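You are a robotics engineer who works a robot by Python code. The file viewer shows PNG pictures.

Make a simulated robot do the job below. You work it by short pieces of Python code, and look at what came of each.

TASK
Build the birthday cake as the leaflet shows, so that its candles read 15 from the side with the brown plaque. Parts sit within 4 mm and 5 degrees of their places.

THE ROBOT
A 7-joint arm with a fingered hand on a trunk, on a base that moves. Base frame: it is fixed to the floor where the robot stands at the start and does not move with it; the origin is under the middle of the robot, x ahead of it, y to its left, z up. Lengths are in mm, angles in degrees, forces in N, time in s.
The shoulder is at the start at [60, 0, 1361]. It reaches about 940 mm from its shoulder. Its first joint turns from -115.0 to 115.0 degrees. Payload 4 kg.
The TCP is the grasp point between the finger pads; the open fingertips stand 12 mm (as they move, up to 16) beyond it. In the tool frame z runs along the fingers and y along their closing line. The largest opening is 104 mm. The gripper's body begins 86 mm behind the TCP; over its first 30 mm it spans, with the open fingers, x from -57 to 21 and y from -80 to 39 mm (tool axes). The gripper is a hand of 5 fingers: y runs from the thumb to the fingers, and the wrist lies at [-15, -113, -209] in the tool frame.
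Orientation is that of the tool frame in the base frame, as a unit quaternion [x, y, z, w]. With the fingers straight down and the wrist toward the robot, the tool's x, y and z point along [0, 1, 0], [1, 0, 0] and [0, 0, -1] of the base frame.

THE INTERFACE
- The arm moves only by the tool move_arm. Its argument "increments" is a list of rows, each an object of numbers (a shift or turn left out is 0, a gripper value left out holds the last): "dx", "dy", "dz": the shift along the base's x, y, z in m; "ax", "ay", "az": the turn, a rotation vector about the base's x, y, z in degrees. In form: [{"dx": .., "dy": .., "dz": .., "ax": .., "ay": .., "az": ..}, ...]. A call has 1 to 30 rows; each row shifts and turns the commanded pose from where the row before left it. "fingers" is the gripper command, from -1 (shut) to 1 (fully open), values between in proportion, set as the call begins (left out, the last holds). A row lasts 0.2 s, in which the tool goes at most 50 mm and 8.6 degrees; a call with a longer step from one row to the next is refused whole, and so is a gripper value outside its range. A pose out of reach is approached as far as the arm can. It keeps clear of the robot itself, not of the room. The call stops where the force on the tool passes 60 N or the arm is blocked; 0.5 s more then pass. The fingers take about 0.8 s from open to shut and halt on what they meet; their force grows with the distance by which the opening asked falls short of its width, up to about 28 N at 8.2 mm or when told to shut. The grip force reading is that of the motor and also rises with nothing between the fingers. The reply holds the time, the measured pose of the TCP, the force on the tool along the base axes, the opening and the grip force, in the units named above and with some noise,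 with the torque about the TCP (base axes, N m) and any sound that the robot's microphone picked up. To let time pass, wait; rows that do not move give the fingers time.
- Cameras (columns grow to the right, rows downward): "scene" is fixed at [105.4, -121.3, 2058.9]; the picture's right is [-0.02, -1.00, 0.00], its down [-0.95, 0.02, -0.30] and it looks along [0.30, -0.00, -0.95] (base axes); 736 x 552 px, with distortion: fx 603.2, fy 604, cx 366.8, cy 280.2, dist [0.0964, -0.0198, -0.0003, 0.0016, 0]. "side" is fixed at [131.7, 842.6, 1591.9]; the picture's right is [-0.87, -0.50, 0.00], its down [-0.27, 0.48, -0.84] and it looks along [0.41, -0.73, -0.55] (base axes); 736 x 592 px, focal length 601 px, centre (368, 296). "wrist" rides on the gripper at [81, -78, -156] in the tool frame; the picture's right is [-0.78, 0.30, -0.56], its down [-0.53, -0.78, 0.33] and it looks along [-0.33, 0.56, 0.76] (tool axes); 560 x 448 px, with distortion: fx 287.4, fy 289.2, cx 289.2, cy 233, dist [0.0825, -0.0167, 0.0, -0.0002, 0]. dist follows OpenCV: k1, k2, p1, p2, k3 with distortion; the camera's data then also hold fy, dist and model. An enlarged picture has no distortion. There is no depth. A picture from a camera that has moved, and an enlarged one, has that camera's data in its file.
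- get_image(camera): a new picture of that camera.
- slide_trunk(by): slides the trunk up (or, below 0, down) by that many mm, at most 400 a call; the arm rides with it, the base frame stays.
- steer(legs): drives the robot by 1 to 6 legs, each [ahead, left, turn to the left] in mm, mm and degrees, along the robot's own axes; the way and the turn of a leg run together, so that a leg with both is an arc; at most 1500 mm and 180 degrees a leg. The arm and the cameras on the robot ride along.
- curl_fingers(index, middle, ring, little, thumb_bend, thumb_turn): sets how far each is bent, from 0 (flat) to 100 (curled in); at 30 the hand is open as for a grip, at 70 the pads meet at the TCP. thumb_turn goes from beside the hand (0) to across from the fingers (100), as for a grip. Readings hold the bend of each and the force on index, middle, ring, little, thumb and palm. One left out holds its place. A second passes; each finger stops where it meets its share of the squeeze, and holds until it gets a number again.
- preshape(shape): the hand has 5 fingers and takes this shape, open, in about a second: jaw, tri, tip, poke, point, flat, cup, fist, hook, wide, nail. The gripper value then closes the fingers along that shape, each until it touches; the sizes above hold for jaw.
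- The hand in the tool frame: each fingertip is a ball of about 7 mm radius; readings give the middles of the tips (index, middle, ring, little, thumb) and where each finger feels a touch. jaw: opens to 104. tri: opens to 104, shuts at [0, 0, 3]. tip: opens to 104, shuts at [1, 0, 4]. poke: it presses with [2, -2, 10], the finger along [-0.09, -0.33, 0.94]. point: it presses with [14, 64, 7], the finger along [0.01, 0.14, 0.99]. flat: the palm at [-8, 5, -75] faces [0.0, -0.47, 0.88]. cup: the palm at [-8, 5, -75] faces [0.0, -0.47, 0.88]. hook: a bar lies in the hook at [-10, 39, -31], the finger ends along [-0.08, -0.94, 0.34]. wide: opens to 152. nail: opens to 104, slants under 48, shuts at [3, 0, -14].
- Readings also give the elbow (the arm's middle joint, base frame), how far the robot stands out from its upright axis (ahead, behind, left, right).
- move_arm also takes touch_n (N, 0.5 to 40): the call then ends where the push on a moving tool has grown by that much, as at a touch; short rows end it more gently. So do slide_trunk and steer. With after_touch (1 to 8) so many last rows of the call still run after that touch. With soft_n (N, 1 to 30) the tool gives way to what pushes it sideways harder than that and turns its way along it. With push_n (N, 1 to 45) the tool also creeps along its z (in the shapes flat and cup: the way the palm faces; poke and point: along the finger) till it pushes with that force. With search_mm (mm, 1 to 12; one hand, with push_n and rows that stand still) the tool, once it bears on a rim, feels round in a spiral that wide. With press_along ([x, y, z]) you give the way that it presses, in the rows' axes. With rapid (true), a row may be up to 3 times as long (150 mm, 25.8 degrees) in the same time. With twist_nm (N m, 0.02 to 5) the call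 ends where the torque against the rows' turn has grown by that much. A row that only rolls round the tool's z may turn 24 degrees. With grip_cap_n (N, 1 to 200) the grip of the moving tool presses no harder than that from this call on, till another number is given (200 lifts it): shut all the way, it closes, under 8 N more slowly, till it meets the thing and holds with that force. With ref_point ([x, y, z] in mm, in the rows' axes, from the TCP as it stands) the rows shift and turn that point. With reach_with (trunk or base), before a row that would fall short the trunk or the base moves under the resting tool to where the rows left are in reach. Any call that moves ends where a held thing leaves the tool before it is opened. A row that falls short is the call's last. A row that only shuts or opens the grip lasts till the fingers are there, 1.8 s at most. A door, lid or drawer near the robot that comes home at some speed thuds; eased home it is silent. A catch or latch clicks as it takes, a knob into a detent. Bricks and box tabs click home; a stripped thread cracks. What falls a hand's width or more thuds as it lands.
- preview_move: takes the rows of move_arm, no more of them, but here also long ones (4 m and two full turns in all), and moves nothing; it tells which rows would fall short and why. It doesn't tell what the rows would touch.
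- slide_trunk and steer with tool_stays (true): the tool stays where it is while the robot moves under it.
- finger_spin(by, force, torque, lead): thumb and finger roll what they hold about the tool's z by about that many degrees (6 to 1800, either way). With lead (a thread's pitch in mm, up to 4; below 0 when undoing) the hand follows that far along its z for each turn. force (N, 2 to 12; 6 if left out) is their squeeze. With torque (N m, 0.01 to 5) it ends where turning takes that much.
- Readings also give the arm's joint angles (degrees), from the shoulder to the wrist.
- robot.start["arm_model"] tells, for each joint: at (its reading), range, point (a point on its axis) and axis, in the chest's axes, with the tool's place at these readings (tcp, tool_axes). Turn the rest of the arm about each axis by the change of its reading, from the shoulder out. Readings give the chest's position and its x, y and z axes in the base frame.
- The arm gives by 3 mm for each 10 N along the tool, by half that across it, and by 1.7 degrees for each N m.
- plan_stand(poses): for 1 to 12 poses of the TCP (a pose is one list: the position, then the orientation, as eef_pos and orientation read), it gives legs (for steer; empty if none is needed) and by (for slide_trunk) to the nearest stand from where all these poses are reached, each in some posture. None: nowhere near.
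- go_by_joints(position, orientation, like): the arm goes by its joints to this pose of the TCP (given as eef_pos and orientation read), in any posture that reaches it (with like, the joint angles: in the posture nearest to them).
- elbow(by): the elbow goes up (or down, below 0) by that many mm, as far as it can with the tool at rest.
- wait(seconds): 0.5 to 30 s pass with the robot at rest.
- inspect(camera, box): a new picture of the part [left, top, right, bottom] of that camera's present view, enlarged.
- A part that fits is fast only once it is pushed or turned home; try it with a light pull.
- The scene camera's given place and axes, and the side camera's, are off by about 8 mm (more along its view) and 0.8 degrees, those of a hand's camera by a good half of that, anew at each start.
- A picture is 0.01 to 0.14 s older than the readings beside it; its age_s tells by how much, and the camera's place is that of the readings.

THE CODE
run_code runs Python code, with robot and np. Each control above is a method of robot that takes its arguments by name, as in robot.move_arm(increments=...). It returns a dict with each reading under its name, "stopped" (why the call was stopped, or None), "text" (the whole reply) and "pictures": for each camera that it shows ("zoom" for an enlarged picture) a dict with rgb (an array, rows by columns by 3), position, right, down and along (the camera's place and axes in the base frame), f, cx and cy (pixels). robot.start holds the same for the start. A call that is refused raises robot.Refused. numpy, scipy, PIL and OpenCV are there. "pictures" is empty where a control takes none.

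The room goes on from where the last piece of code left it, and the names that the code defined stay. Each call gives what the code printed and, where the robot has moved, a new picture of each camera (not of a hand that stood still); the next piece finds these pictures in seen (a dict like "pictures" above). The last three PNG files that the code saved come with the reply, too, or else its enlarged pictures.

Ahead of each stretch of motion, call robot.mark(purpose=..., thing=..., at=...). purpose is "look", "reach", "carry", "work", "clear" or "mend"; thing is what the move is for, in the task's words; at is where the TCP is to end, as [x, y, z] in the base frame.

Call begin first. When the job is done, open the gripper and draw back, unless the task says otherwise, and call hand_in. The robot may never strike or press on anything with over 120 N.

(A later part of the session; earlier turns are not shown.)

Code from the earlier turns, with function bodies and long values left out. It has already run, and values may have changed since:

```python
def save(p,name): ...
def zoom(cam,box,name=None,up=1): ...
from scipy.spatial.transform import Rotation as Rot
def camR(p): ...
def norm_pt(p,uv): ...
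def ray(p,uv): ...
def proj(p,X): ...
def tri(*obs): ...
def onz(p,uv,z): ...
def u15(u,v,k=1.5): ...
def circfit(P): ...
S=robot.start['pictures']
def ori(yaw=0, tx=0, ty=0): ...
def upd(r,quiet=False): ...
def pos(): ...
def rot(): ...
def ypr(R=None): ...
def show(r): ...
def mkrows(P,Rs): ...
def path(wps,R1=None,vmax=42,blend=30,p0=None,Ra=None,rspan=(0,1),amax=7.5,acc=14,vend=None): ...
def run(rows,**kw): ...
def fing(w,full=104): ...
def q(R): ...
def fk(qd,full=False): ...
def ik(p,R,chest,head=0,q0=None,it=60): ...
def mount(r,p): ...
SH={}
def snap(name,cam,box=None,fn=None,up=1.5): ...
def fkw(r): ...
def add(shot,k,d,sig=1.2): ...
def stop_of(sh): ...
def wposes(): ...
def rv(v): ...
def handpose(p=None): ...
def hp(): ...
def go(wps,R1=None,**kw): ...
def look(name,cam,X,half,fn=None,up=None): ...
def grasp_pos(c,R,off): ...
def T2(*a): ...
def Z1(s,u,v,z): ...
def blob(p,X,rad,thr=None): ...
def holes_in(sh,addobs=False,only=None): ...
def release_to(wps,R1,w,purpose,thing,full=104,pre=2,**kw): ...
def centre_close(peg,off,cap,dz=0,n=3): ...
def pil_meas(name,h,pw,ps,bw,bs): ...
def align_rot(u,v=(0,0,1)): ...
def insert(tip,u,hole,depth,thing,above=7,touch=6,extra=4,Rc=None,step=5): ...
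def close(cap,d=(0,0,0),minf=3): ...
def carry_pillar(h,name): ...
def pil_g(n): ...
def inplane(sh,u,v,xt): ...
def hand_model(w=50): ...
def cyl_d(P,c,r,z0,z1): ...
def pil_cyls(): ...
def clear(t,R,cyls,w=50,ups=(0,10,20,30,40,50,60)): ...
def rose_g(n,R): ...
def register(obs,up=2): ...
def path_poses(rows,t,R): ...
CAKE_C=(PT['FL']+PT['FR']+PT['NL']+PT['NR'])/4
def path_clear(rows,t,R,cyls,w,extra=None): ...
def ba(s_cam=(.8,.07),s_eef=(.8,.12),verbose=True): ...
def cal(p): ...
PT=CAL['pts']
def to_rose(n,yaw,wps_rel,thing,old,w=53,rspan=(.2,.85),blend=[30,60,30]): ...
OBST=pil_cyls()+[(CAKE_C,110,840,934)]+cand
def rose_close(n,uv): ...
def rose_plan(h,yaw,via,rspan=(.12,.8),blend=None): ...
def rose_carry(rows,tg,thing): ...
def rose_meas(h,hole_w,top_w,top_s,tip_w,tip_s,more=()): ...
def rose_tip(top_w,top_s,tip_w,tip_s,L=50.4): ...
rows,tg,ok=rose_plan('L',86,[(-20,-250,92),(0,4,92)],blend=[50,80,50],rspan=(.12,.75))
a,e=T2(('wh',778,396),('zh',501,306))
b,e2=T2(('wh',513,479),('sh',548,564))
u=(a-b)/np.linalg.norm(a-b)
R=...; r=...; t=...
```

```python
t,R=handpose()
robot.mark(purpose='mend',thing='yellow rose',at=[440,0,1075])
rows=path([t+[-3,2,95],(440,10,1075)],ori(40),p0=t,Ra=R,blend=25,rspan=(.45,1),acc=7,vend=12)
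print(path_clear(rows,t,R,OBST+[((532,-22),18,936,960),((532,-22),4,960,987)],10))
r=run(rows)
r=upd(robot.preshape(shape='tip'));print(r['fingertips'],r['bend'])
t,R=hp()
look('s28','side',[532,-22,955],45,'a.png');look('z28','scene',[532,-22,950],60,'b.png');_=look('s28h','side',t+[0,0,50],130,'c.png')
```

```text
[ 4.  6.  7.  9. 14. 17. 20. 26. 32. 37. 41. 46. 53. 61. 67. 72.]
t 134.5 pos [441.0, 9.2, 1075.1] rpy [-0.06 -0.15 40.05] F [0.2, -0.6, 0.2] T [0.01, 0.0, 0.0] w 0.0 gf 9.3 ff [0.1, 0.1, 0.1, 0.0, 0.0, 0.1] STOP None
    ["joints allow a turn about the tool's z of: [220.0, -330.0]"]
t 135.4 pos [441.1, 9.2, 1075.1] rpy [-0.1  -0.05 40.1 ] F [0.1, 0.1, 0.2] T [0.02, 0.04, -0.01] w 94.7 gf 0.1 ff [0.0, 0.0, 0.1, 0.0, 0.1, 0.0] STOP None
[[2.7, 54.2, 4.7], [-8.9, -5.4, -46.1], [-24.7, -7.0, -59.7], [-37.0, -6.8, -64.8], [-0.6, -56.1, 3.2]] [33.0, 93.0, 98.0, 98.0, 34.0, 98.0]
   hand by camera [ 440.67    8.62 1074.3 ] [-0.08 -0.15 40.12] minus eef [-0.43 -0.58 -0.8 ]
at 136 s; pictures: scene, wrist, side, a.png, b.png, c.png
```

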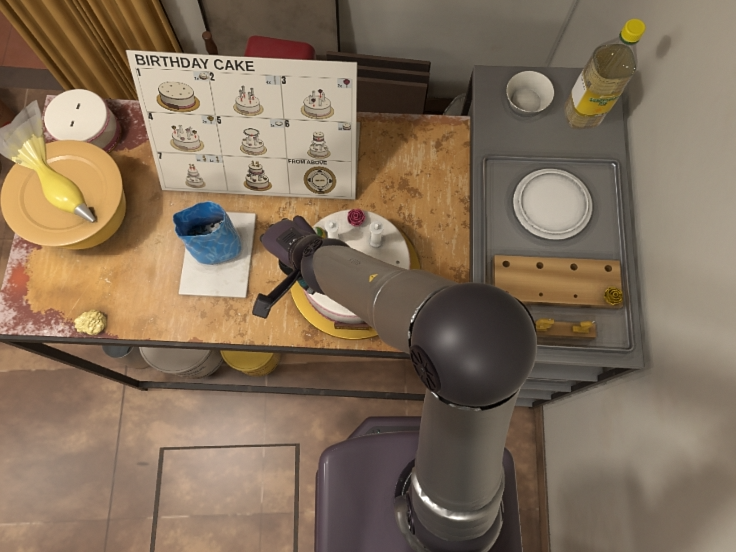

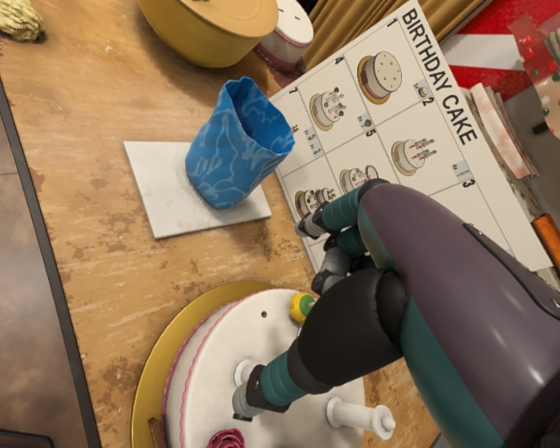

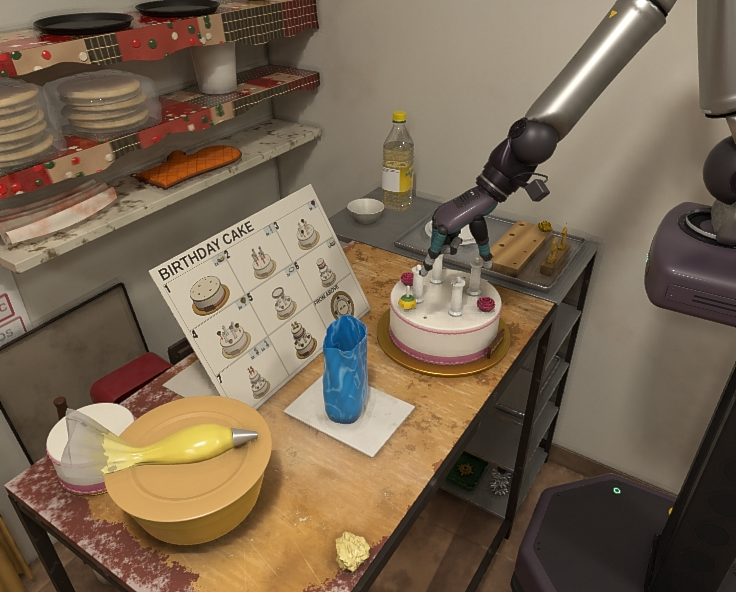

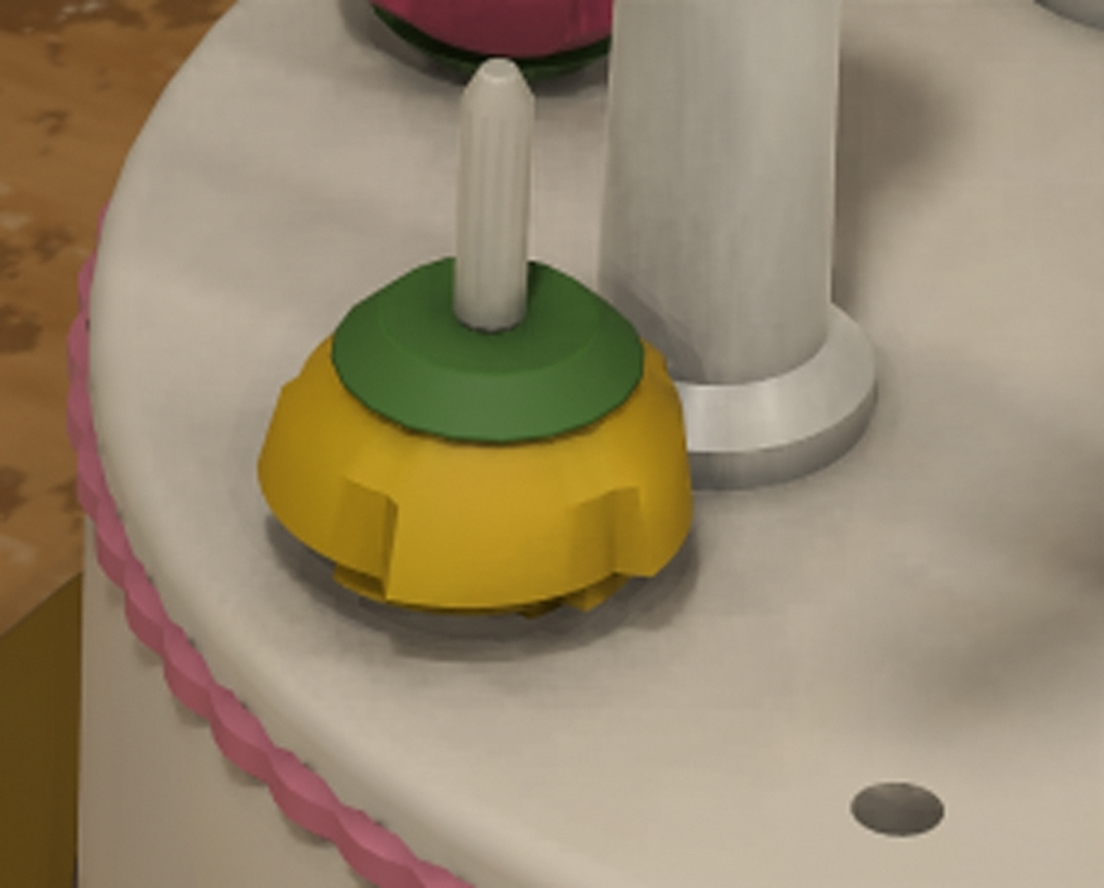

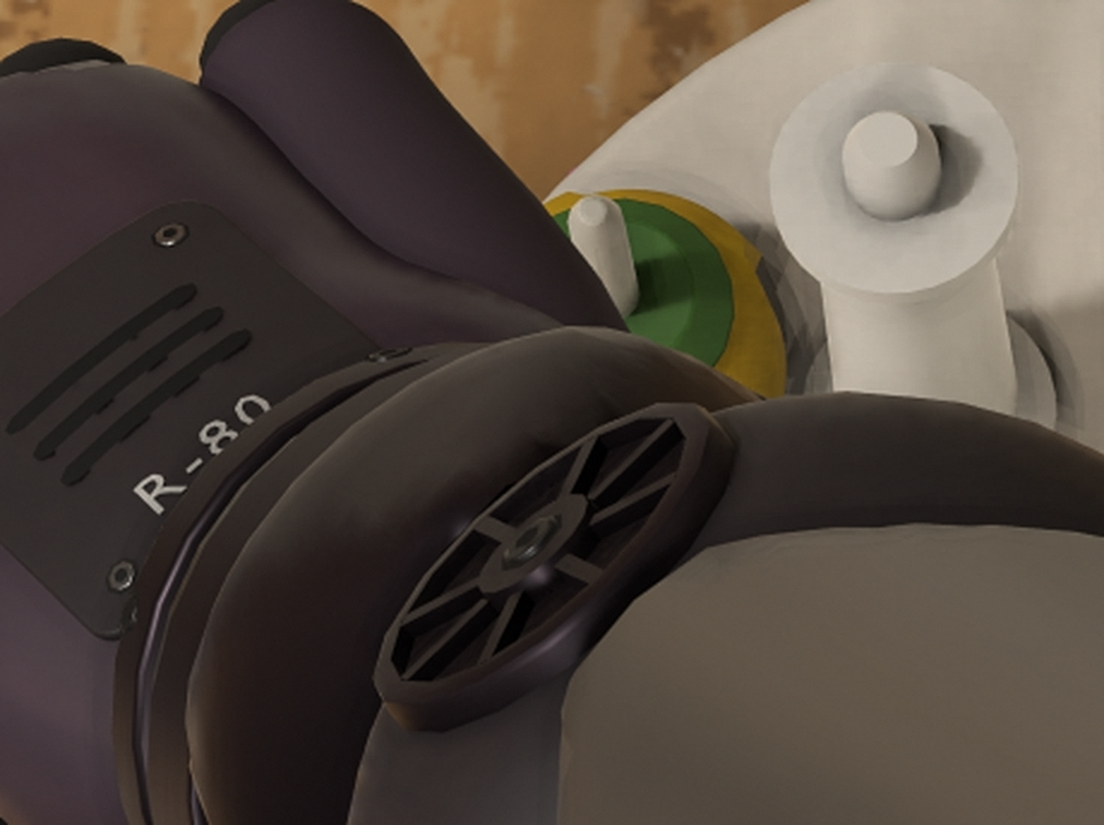

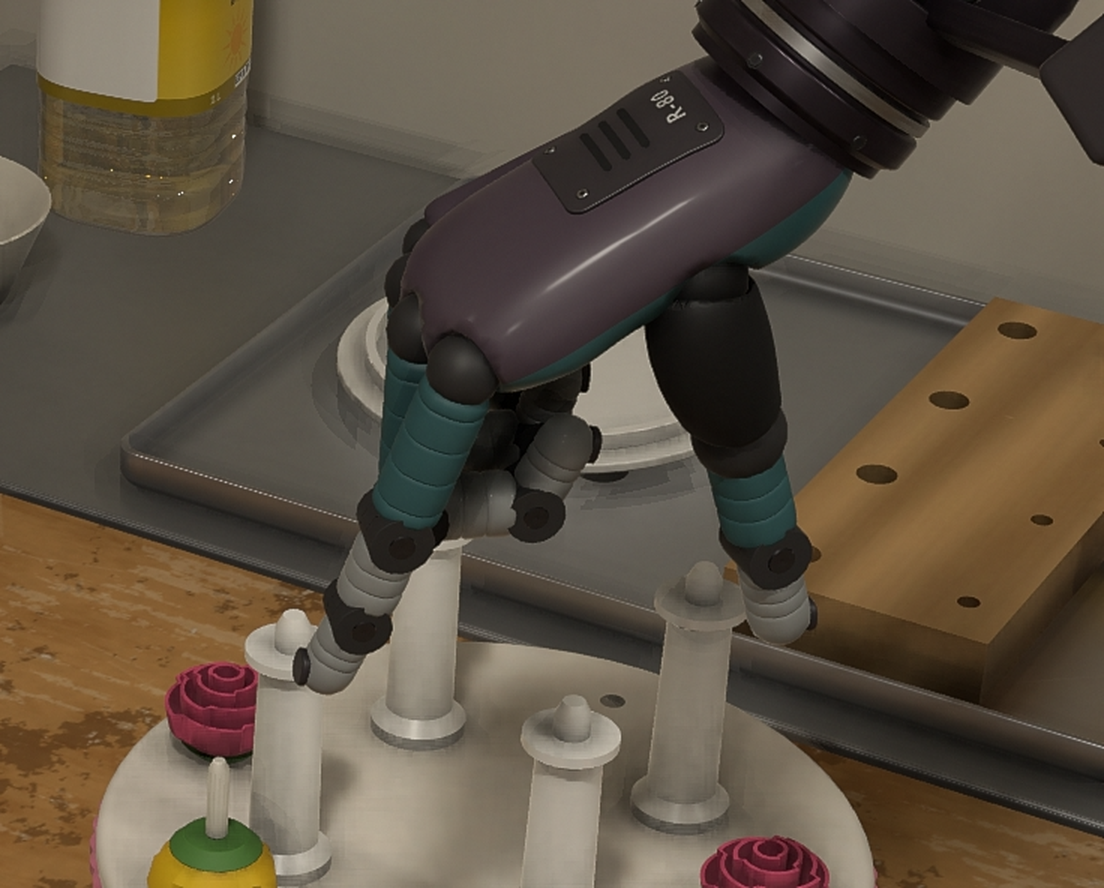

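```python
st,e=T2(('s28',498,68),('z28',593,211));print('stem tip',st,e);print(T2(('s28',488,356),('z28',620,303)))
snap('s28bag','side',[270,300,430,470],'a.png');snap('z28bag','scene',[160,190,280,310],'b.png');snap('w28bag','wrist',[100,50,320,260],'c.png',2)
P1=lambda yaw,e:ori(yaw,ty=-(90-e));P2=lambda yaw,e:ori(yaw,ty=(90-e))
print(P1(30,10).as_matrix().T,P2(-3,0).as_matrix().T)
```

```text
stem tip [542.54 -27.77 985.87] [0.04 0.04]
(array([543.14, -28.41, 957.39]), array([0.35, 0.35]))
[[-0.09  0.15 -0.98]
 [ 0.87  0.5   0.  ]
 [ 0.49 -0.85 -0.17]] [[ 0.    0.    1.  ]
 [ 1.   -0.05  0.  ]
 [ 0.05  1.   -0.  ]]
at 136 s; pictures: a.png, b.png, c.png
```

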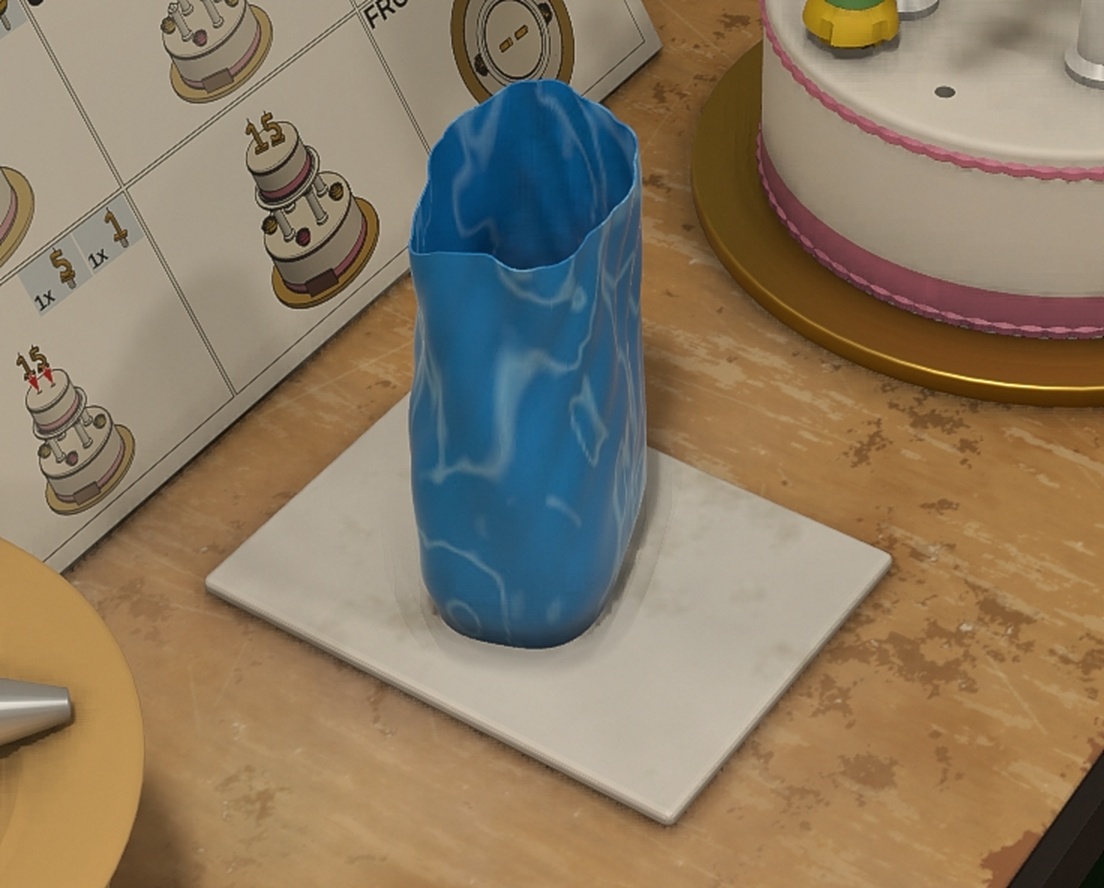

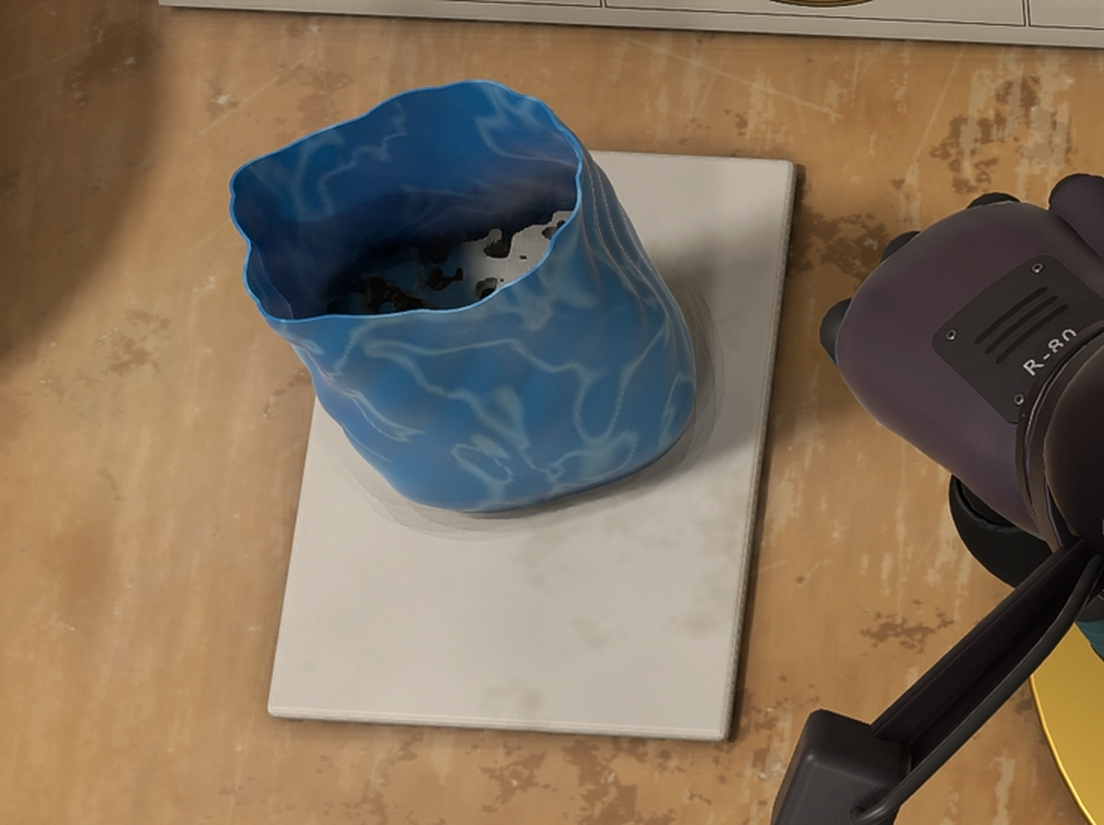

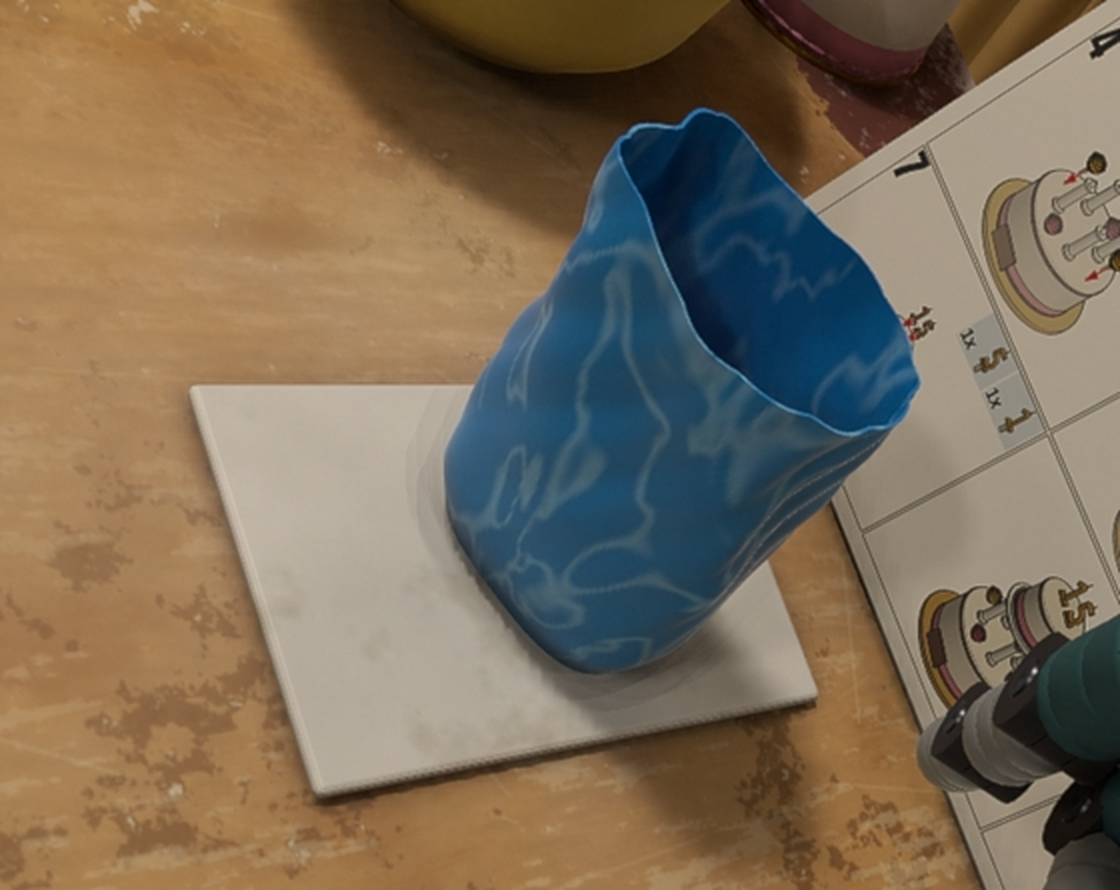

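```python
print('marble',T2(('s28bag',890,560),('z28bag',727,735),('w28bag',318,792)),T2(('s28bag',670,818),('z28bag',270,710),('w28bag',192,389)),T2(('z28bag',793,163),('w28bag',815,695)))
print('bag',T2(('z28bag',541,101),('w28bag',918,380)),T2(('s28bag',412,248),('z28bag',232,190),('w28bag',700,110)),T2(('z28bag',272,318),('w28bag',620,145)))
for uv in [(232,190),(272,318),(480,300),(580,190),(541,101),(470,81)]: print(Z1('z28bag',*uv,992))
for uv in [(440,510),(600,480),(693,400)]: print(Z1('z28bag',*uv,855))
S0=SH['w0']; 
for uv in [(100,337),(300,348),(470,355)]: print('edge',onz(cal(dict(S['scene'],cam='scene',state=None)),uv,836))
def tip_model(w=50):
    k=(w-50)/2
    ch=[[(1.5,32+k,4,7),(3,40+.95*k,-11,9.5),(5,44+.7*k,-36,10.5),(12,30,-80,11)],
        [(-7,34,-82,11),(-9,25,-32,10.5),(-9,-2,-31,9.5),(-9,-5,-46,7)],
        [(-26,28,-80,11),(-26,23,-37,10),(-25,-2,-39,9),(-25,-7,-55,7)],
        [(-46,18,-82,11),(-43,15,-46,10),(-39,-5,-48,9),(-37,-8,-63,7)],
        [(0,-33-k,3,7),(0,-41-.85*k,-18,10.5),(0,-42-.45*k,-51,13),(0,-34-.2*k,-70,17),(0,-24,-90,14)],
        [(10,25,-88,12),(5,-55,-115,16)],[(-15,25,-88,12),(-15,-55,-115,16)],[(-44,15,-88,13),(-35,-55,-115,16)],
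        [(-15,-60,-135,38),(-15,-113,-209,52)],[(-15,-80,-165,12),(90,-86,-170,14)],[(90,-86,-172,31),(90,-86,-171,31)]]
    P=[]
    for c in ch:
        c=np.array(c,float)
        for a,b in zip(c[:-1],c[1:]):
            for s in np.linspace(0,1,9): P.append(a+(b-a)*s)
    return np.array(P)
ENV={'pil':pil_cyls(),'cake':[(CAKE_C,112,840,935.9)],'board':[(CAKE_C,135,830,845)],'table':[((650,-100),300,700,836),((650,100),295,700,836),((650,-350),320,700,836)],'marble':[((530,195),115,830,846)],'bag':[((552,170),42,840,995),((535,225),42,840,995)],'roses':[(PT['N'],18,936,962),(PT['F'],18,936,962)],'rack':[((470,-430),62,840,870),((372,-456),7,860,925),((372,-470),7,860,938),((371,-484),7,860,925),((367,-548),7,860,938)]}
def clr(t,R,H):
    P=R.apply(H[:,:3])+t
    return {k:int(round(min((cyl_d(P,*c)-H[:,3]).min() for c in v))) for k,v in ENV.items()}
RC=np.array([542.8,-28.,0]);ch=np.array(r['chest position'])
for yaw in (0,10,20,30):
    for e in (5,10,15):
        Rq=P1(yaw,e);tq=RC+[0,0,947.5]-Rq.apply([0.5,0,3.5]);qd,er=ik(tq,Rq,ch,q0=r['joint angles'])
        print('P1',yaw,e,clr(tq,Rq,tip_model(54)),qd.round(),round(er,1))
for yaw in (-18,-3,12):
    for e in (-5,0,5):
        Rq=P2(yaw,e);tq=PT['R']+[0,0,16]-Rq.apply([0.5,0,3.5]);qd,er=ik(tq,Rq,ch,q0=r['joint angles'])
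        print('P2',yaw,e,clr(tq,Rq,tip_model(50)),qd.round(),round(er,1))
```

```text
marble (array([448.45, 125.34, 844.51]), array([0.39, 0.66, 0.74])) (array([457.54, 262.14, 845.47]), array([0.4 , 0.31, 0.16])) (array([633.9 , 112.88, 847.04]), array([0.58, 0.58]))
bag (array([ 580.69,  149.84, 1010.85]), array([0.01, 0.01])) (array([ 557.62,  234.61, 1007.69]), array([5.12, 1.81, 4.61])) (array([ 518.07,  217.39, 1011.89]), array([0.32, 0.32]))
[563.72 238.08 992.  ]
[525.78 224.06 992.  ]
[530.33 167.78 992.  ]
[562.51 142.4  992.  ]
[589.38 154.74 992.  ]
[595.68 174.8  992.  ]
[517.52 212.85 855.  ]
[526.55 164.92 855.  ]
[552.11 137.96 855.  ]
edge [371.05 413.88 836.  ]
edge [341.55  11.87 836.  ]
edge [ 323.26 -332.36  836.  ]
P1 0 5 {'pil': 25, 'cake': 3, 'board': 91, 'table': 7, 'marble': -3, 'bag': 9, 'roses': 51, 'rack': 344} [-59.  88. -19.  59. -60.  83.  55.] 0.0
P1 0 10 {'pil': 25, 'cake': 3, 'board': 93, 'table': 23, 'marble': 13, 'bag': 11, 'roses': 51, 'rack': 344} [-58.  84. -17.  62. -60.  80.  58.] 0.0
P1 0 15 {'pil': 25, 'cake': 3, 'board': 94, 'table': 39, 'marble': 29, 'bag': 14, 'roses': 52, 'rack': 344} [-56.  81. -15.  65. -61.  77.  62.] 0.0
P1 10 5 {'pil': 21, 'cake': 3, 'board': 83, 'table': 7, 'marble': -3, 'bag': 38, 'roses': 57, 'rack': 338} [-58.  83. -14.  70. -73.  79.  64.] 0.0
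P1 10 10 {'pil': 21, 'cake': 4, 'board': 93, 'table': 23, 'marble': 13, 'bag': 39, 'roses': 57, 'rack': 338} [-57.  80. -12.  73. -74.  76.  66.] 0.0
P1 10 15 {'pil': 21, 'cake': 4, 'board': 94, 'table': 39, 'marble': 29, 'bag': 41, 'roses': 57, 'rack': 338} [-55.  77. -10.  76. -75.  73.  69.] 0.0
P1 20 5 {'pil': 16, 'cake': 3, 'board': 71, 'table': 7, 'marble': 16, 'bag': 50, 'roses': 63, 'rack': 333} [-56.  80.  -8.  80. -88.  78.  72.] 0.0
P1 20 10 {'pil': 16, 'cake': 4, 'board': 82, 'table': 23, 'marble': 27, 'bag': 51, 'roses': 63, 'rack': 333} [-54.  76.  -6.  82. -89.  75.  75.] 0.0
P1 20 15 {'pil': 16, 'cake': 4, 'board': 93, 'table': 39, 'marble': 40, 'bag': 51, 'roses': 63, 'rack': 332} [-52.  73.  -4.  85. -91.  72.  77.] 0.0
P1 30 5 {'pil': 11, 'cake': 2, 'board': 58, 'table': 7, 'marble': 46, 'bag': 57, 'roses': 65, 'rack': 327} [ -49.   77.    0.   89. -106.   82.   79.] 0.0
P1 30 10 {'pil': 11, 'cake': 5, 'board': 70, 'table': 23, 'marble': 53, 'bag': 57, 'roses': 65, 'rack': 327} [ -47.   74.    2.   91. -107.   79.   81.] 0.0
P1 30 15 {'pil': 11, 'cake': 5, 'board': 82, 'table': 39, 'marble': 63, 'bag': 58, 'roses': 65, 'rack': 327} [ -45.   71.    4.   93. -108.   76.   83.] 0.0
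P2 -18 -5 {'pil': 19, 'cake': -2, 'board': 48, 'table': 31, 'marble': 277, 'bag': 310, 'roses': 70, 'rack': 60} [  99.  128.   53.  104. -159.  -24.  113.] 0.0
P2 -18 0 {'pil': 20, 'cake': 0, 'board': 53, 'table': 49, 'marble': 277, 'bag': 310, 'roses': 70, 'rack': 59} [  99.  126.   54.  107. -161.  -18.  113.] 0.0
P2 -18 5 {'pil': 20, 'cake': 3, 'board': 58, 'table': 66, 'marble': 277, 'bag': 310, 'roses': 70, 'rack': 62} [  98.  123.   55.  110. -162.  -13.  113.] 0.0
P2 -3 -5 {'pil': 27, 'cake': -1, 'board': 48, 'table': 30, 'marble': 281, 'bag': 310, 'roses': 76, 'rack': 7} [  78.  110.   48.   95. -142.  -43.  111.] 0.0
P2 -3 0 {'pil': 27, 'cake': 1, 'board': 53, 'table': 48, 'marble': 281, 'bag': 309, 'roses': 76, 'rack': 6} [  78.  107.   49.   98. -143.  -38.  110.] 0.0
P2 -3 5 {'pil': 27, 'cake': 4, 'board': 58, 'table': 66, 'marble': 281, 'bag': 309, 'roses': 76, 'rack': 12} [  79.  105.   50.  100. -144.  -33.  110.] 0.0
P2 12 -5 {'pil': 20, 'cake': -4, 'board': 47, 'table': 30, 'marble': 273, 'bag': 301, 'roses': 70, 'rack': -4} [  58.   97.   37.   84. -132.  -64.  114.] 0.0
P2 12 0 {'pil': 20, 'cake': -1, 'board': 53, 'table': 48, 'marble': 273, 'bag': 301, 'roses': 70, 'rack': 6} [  59.   94.   37.   87. -132.  -60.  112.] 0.0
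P2 12 5 {'pil': 20, 'cake': 2, 'board': 58, 'table': 66, 'marble': 273, 'bag': 301, 'roses': 70, 'rack': 12} [  59.   91.   37.   89. -133.  -56.  111.] 0.0
at 136 s; pictures: none, as the robot has not moved
```

```python
ENV['bag']=[((560,175),42,840,1013),((538,210),42,840,1013)]
ENV['rose']=[(RC,18.5,936,955),(RC,13,955,962),(RC,3.5,960,987)]
def path_clr(rows,t,R,H):
    o={};ps=[(t,R)]+path_poses(rows,t,R)
    for (ta,Ra),(tb,Rb) in zip(ps[:-1],ps[1:]):
        for s in (.5,1):
            c=clr(ta+(tb-ta)*s,Rot.from_rotvec((Rb*Ra.inv()).as_rotvec()*s)*Ra,H)
            for k,v in c.items(): o[k]=min(o.get(k,1e9),v)
    return o
R1=P1(20,10);g1=RC+[0,0,947.5]-R1.apply([0.5,0,3.5]);pre=g1-R1.apply([0,0,40])+[0,0,6]
t,R=handpose()
rows=path([pre+[-15,10,50],pre],R1,p0=t,Ra=R,blend=40,rspan=(0,.85),vend=7)
print(len(rows),path_clr(rows,t,R,tip_model(56)));pv=robot.preview_move(increments=rows)['text'];print(pv)
if pv.startswith('every'):
    robot.mark(purpose='mend',thing='yellow rose',at=list(map(float,g1)))
    r=run(rows,fingers=fing(56));print(r['fingertips'],r['joint angles'],r['elbow'])
    t,R=hp();look('w29','wrist',RC+[0,0,955],60,'a.png');look('s29','side',RC+[0,15,955],90,'b.png');_=look('z29','scene',RC+[0,15,955],90,'c.png')
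```

```text
17 {'pil': 41, 'cake': 18, 'board': 107, 'table': 36, 'marble': 36, 'bag': 27, 'roses': 102, 'rack': 370, 'rose': 27}
every row is in reach
fingertips at the last pose, as now bent (base frame): [[579.0, 27.0, 961.0], [508.0, 53.0, 977.0], [503.0, 58.0, 996.0], [501.0, 61.0, 1008.0], [471.0, -9.0, 961.0]]
t 139.8 pos [527.0, 13.6, 961.4] rpy [-79.85   0.08  19.9 ] F [1.0, 0.0, -0.1] T [-0.03, 0.02, -0.01] w 54.7 gf 0.1 ff [0.1, 0.1, 0.0, 0.0, 0.0, 0.0] STOP None
    ["joints allow a turn about the tool's z of: [70.0, -130.0]"]
[[-0.2, 33.3, 3.7], [-9.1, -3.5, -47.2], [-25.3, -7.5, -54.9], [-36.1, -8.1, -61.3], [-0.2, -35.1, 2.9]] [-69.7, 78.5, -23.0, 79.3, -69.7, 65.4, 67.8] [177.6, 91.2, 1310.4]
   hand by camera [526.69  15.05 960.3 ] [-79.83   0.05  19.85] minus eef [-0.31  1.45 -1.1 ]
at 140 s; pictures: scene, wrist, side, a.png, b.png, c.png
```

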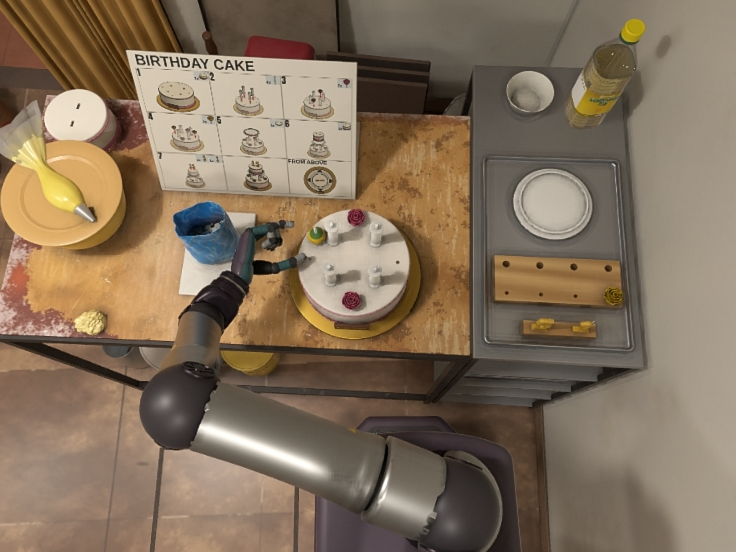

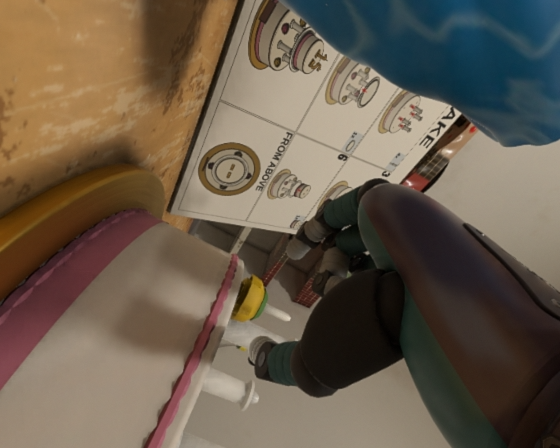

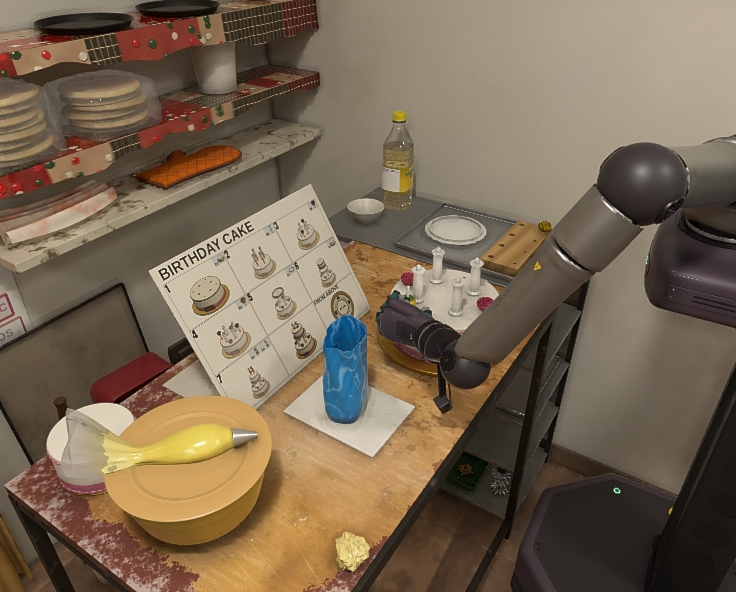

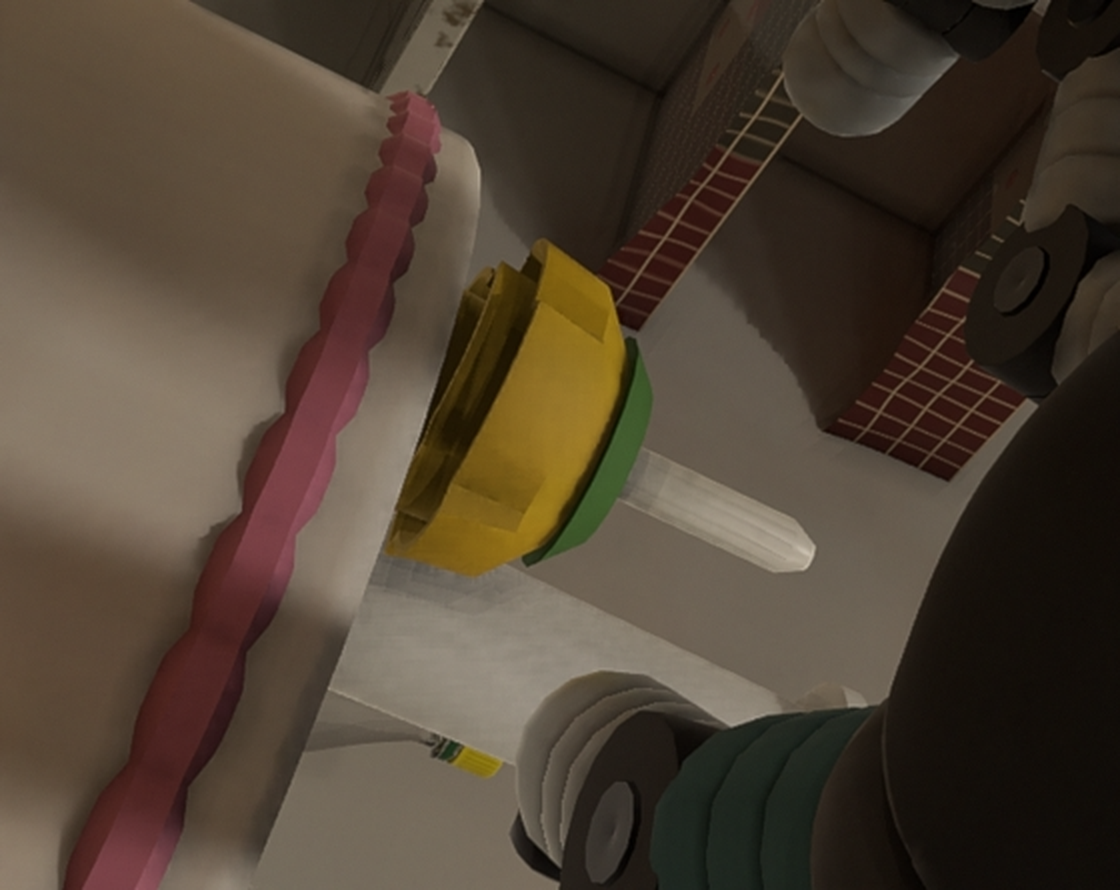

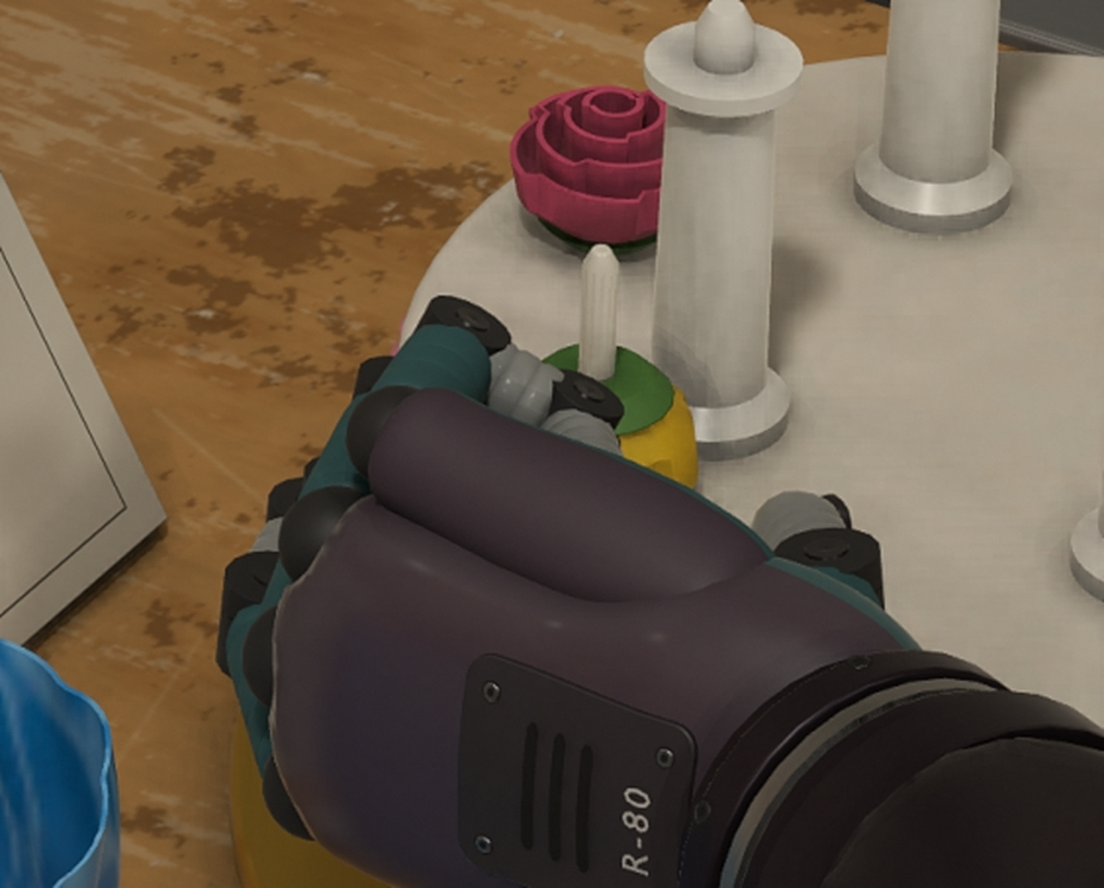

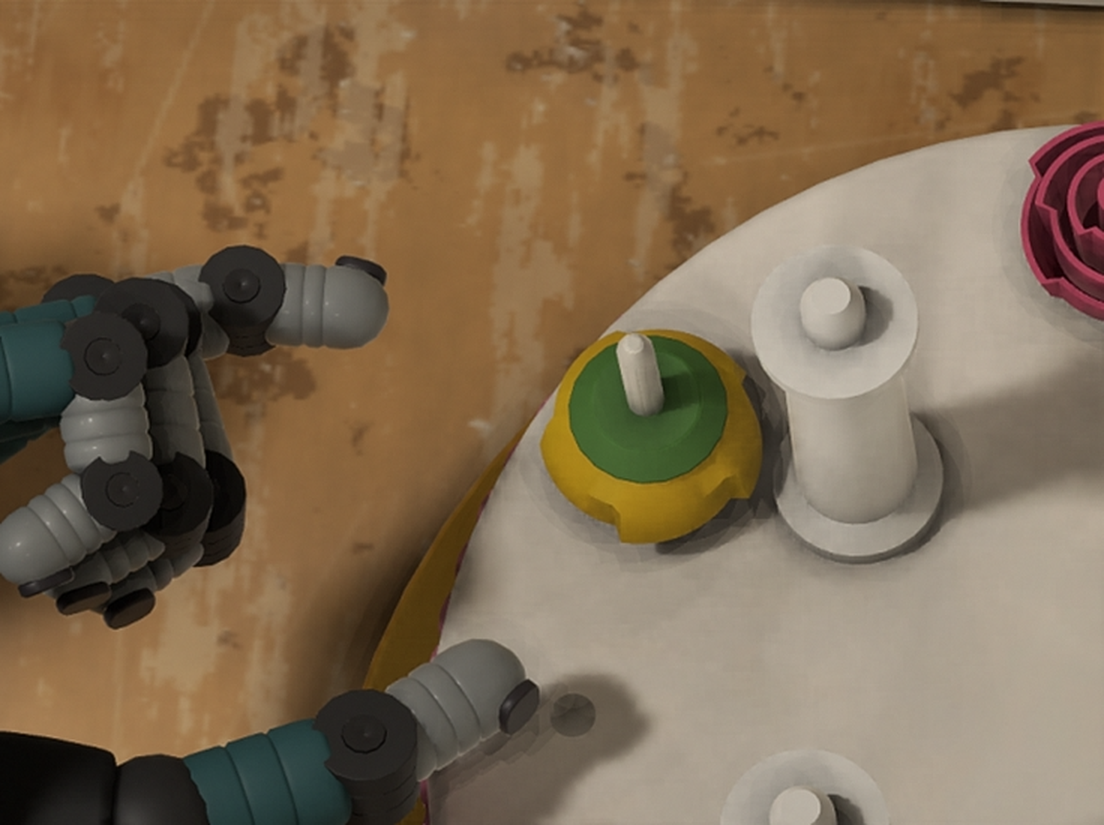

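```python
register([('w29',st,(810,556))]);t,R=hp()
tips=np.array(r['fingertips'])
for i,uv in ((0,(343,305)),(4,(481,686))): print((proj(cal(SH['z29']),t+R.apply(tips[i]))+.5)*1.5-.5,uv)
g1=RC+[0,0,947.6]-R1.apply([0,-0.9,3.3])
r=run(path([g1],R1,p0=t,Ra=R,acc=6,vmax=12,vend=4))
t,R=hp();look('w30','wrist',RC+[0,0,955],60,'a.png');look('s30','side',RC+[0,0,955],70,'b.png');_=look('z30','scene',RC+[0,0,950],60,'c.png')
print(R.inv().apply(RC+[0,0,947.6]-t))
```

```text
hand shift [-0.96 -1.37  0.89] prior [ 0.14 -0.65  0.5 ] res [np.float64(0.12)]
   hand by camera [525.73  13.68 961.19] [-79.83   0.05  19.85] minus eef [-1.27  0.08 -0.21]
[342.87 316.52] (343, 305)
[473.47 689.57] (481, 686)
t 141.4 pos [544.4, -25.8, 947.2] rpy [-79.85   0.08  19.9 ] F [-0.2, -0.2, -0.6] T [-0.01, 0.0, 0.03] w 54.7 gf 0.1 ff [0.1, 0.0, 0.0, 0.1, 0.1, 0.1] STOP None
    ["joints allow a turn about the tool's z of: [60.0, -140.0]"]
   hand by camera [544.   -23.71 946.47] [-79.65  -0.03  19.81] minus eef [-0.4   2.09 -0.73]
[-1.76 -2.58  3.37]
at 141 s; pictures: scene, wrist, side, a.png, b.png, c.png
```

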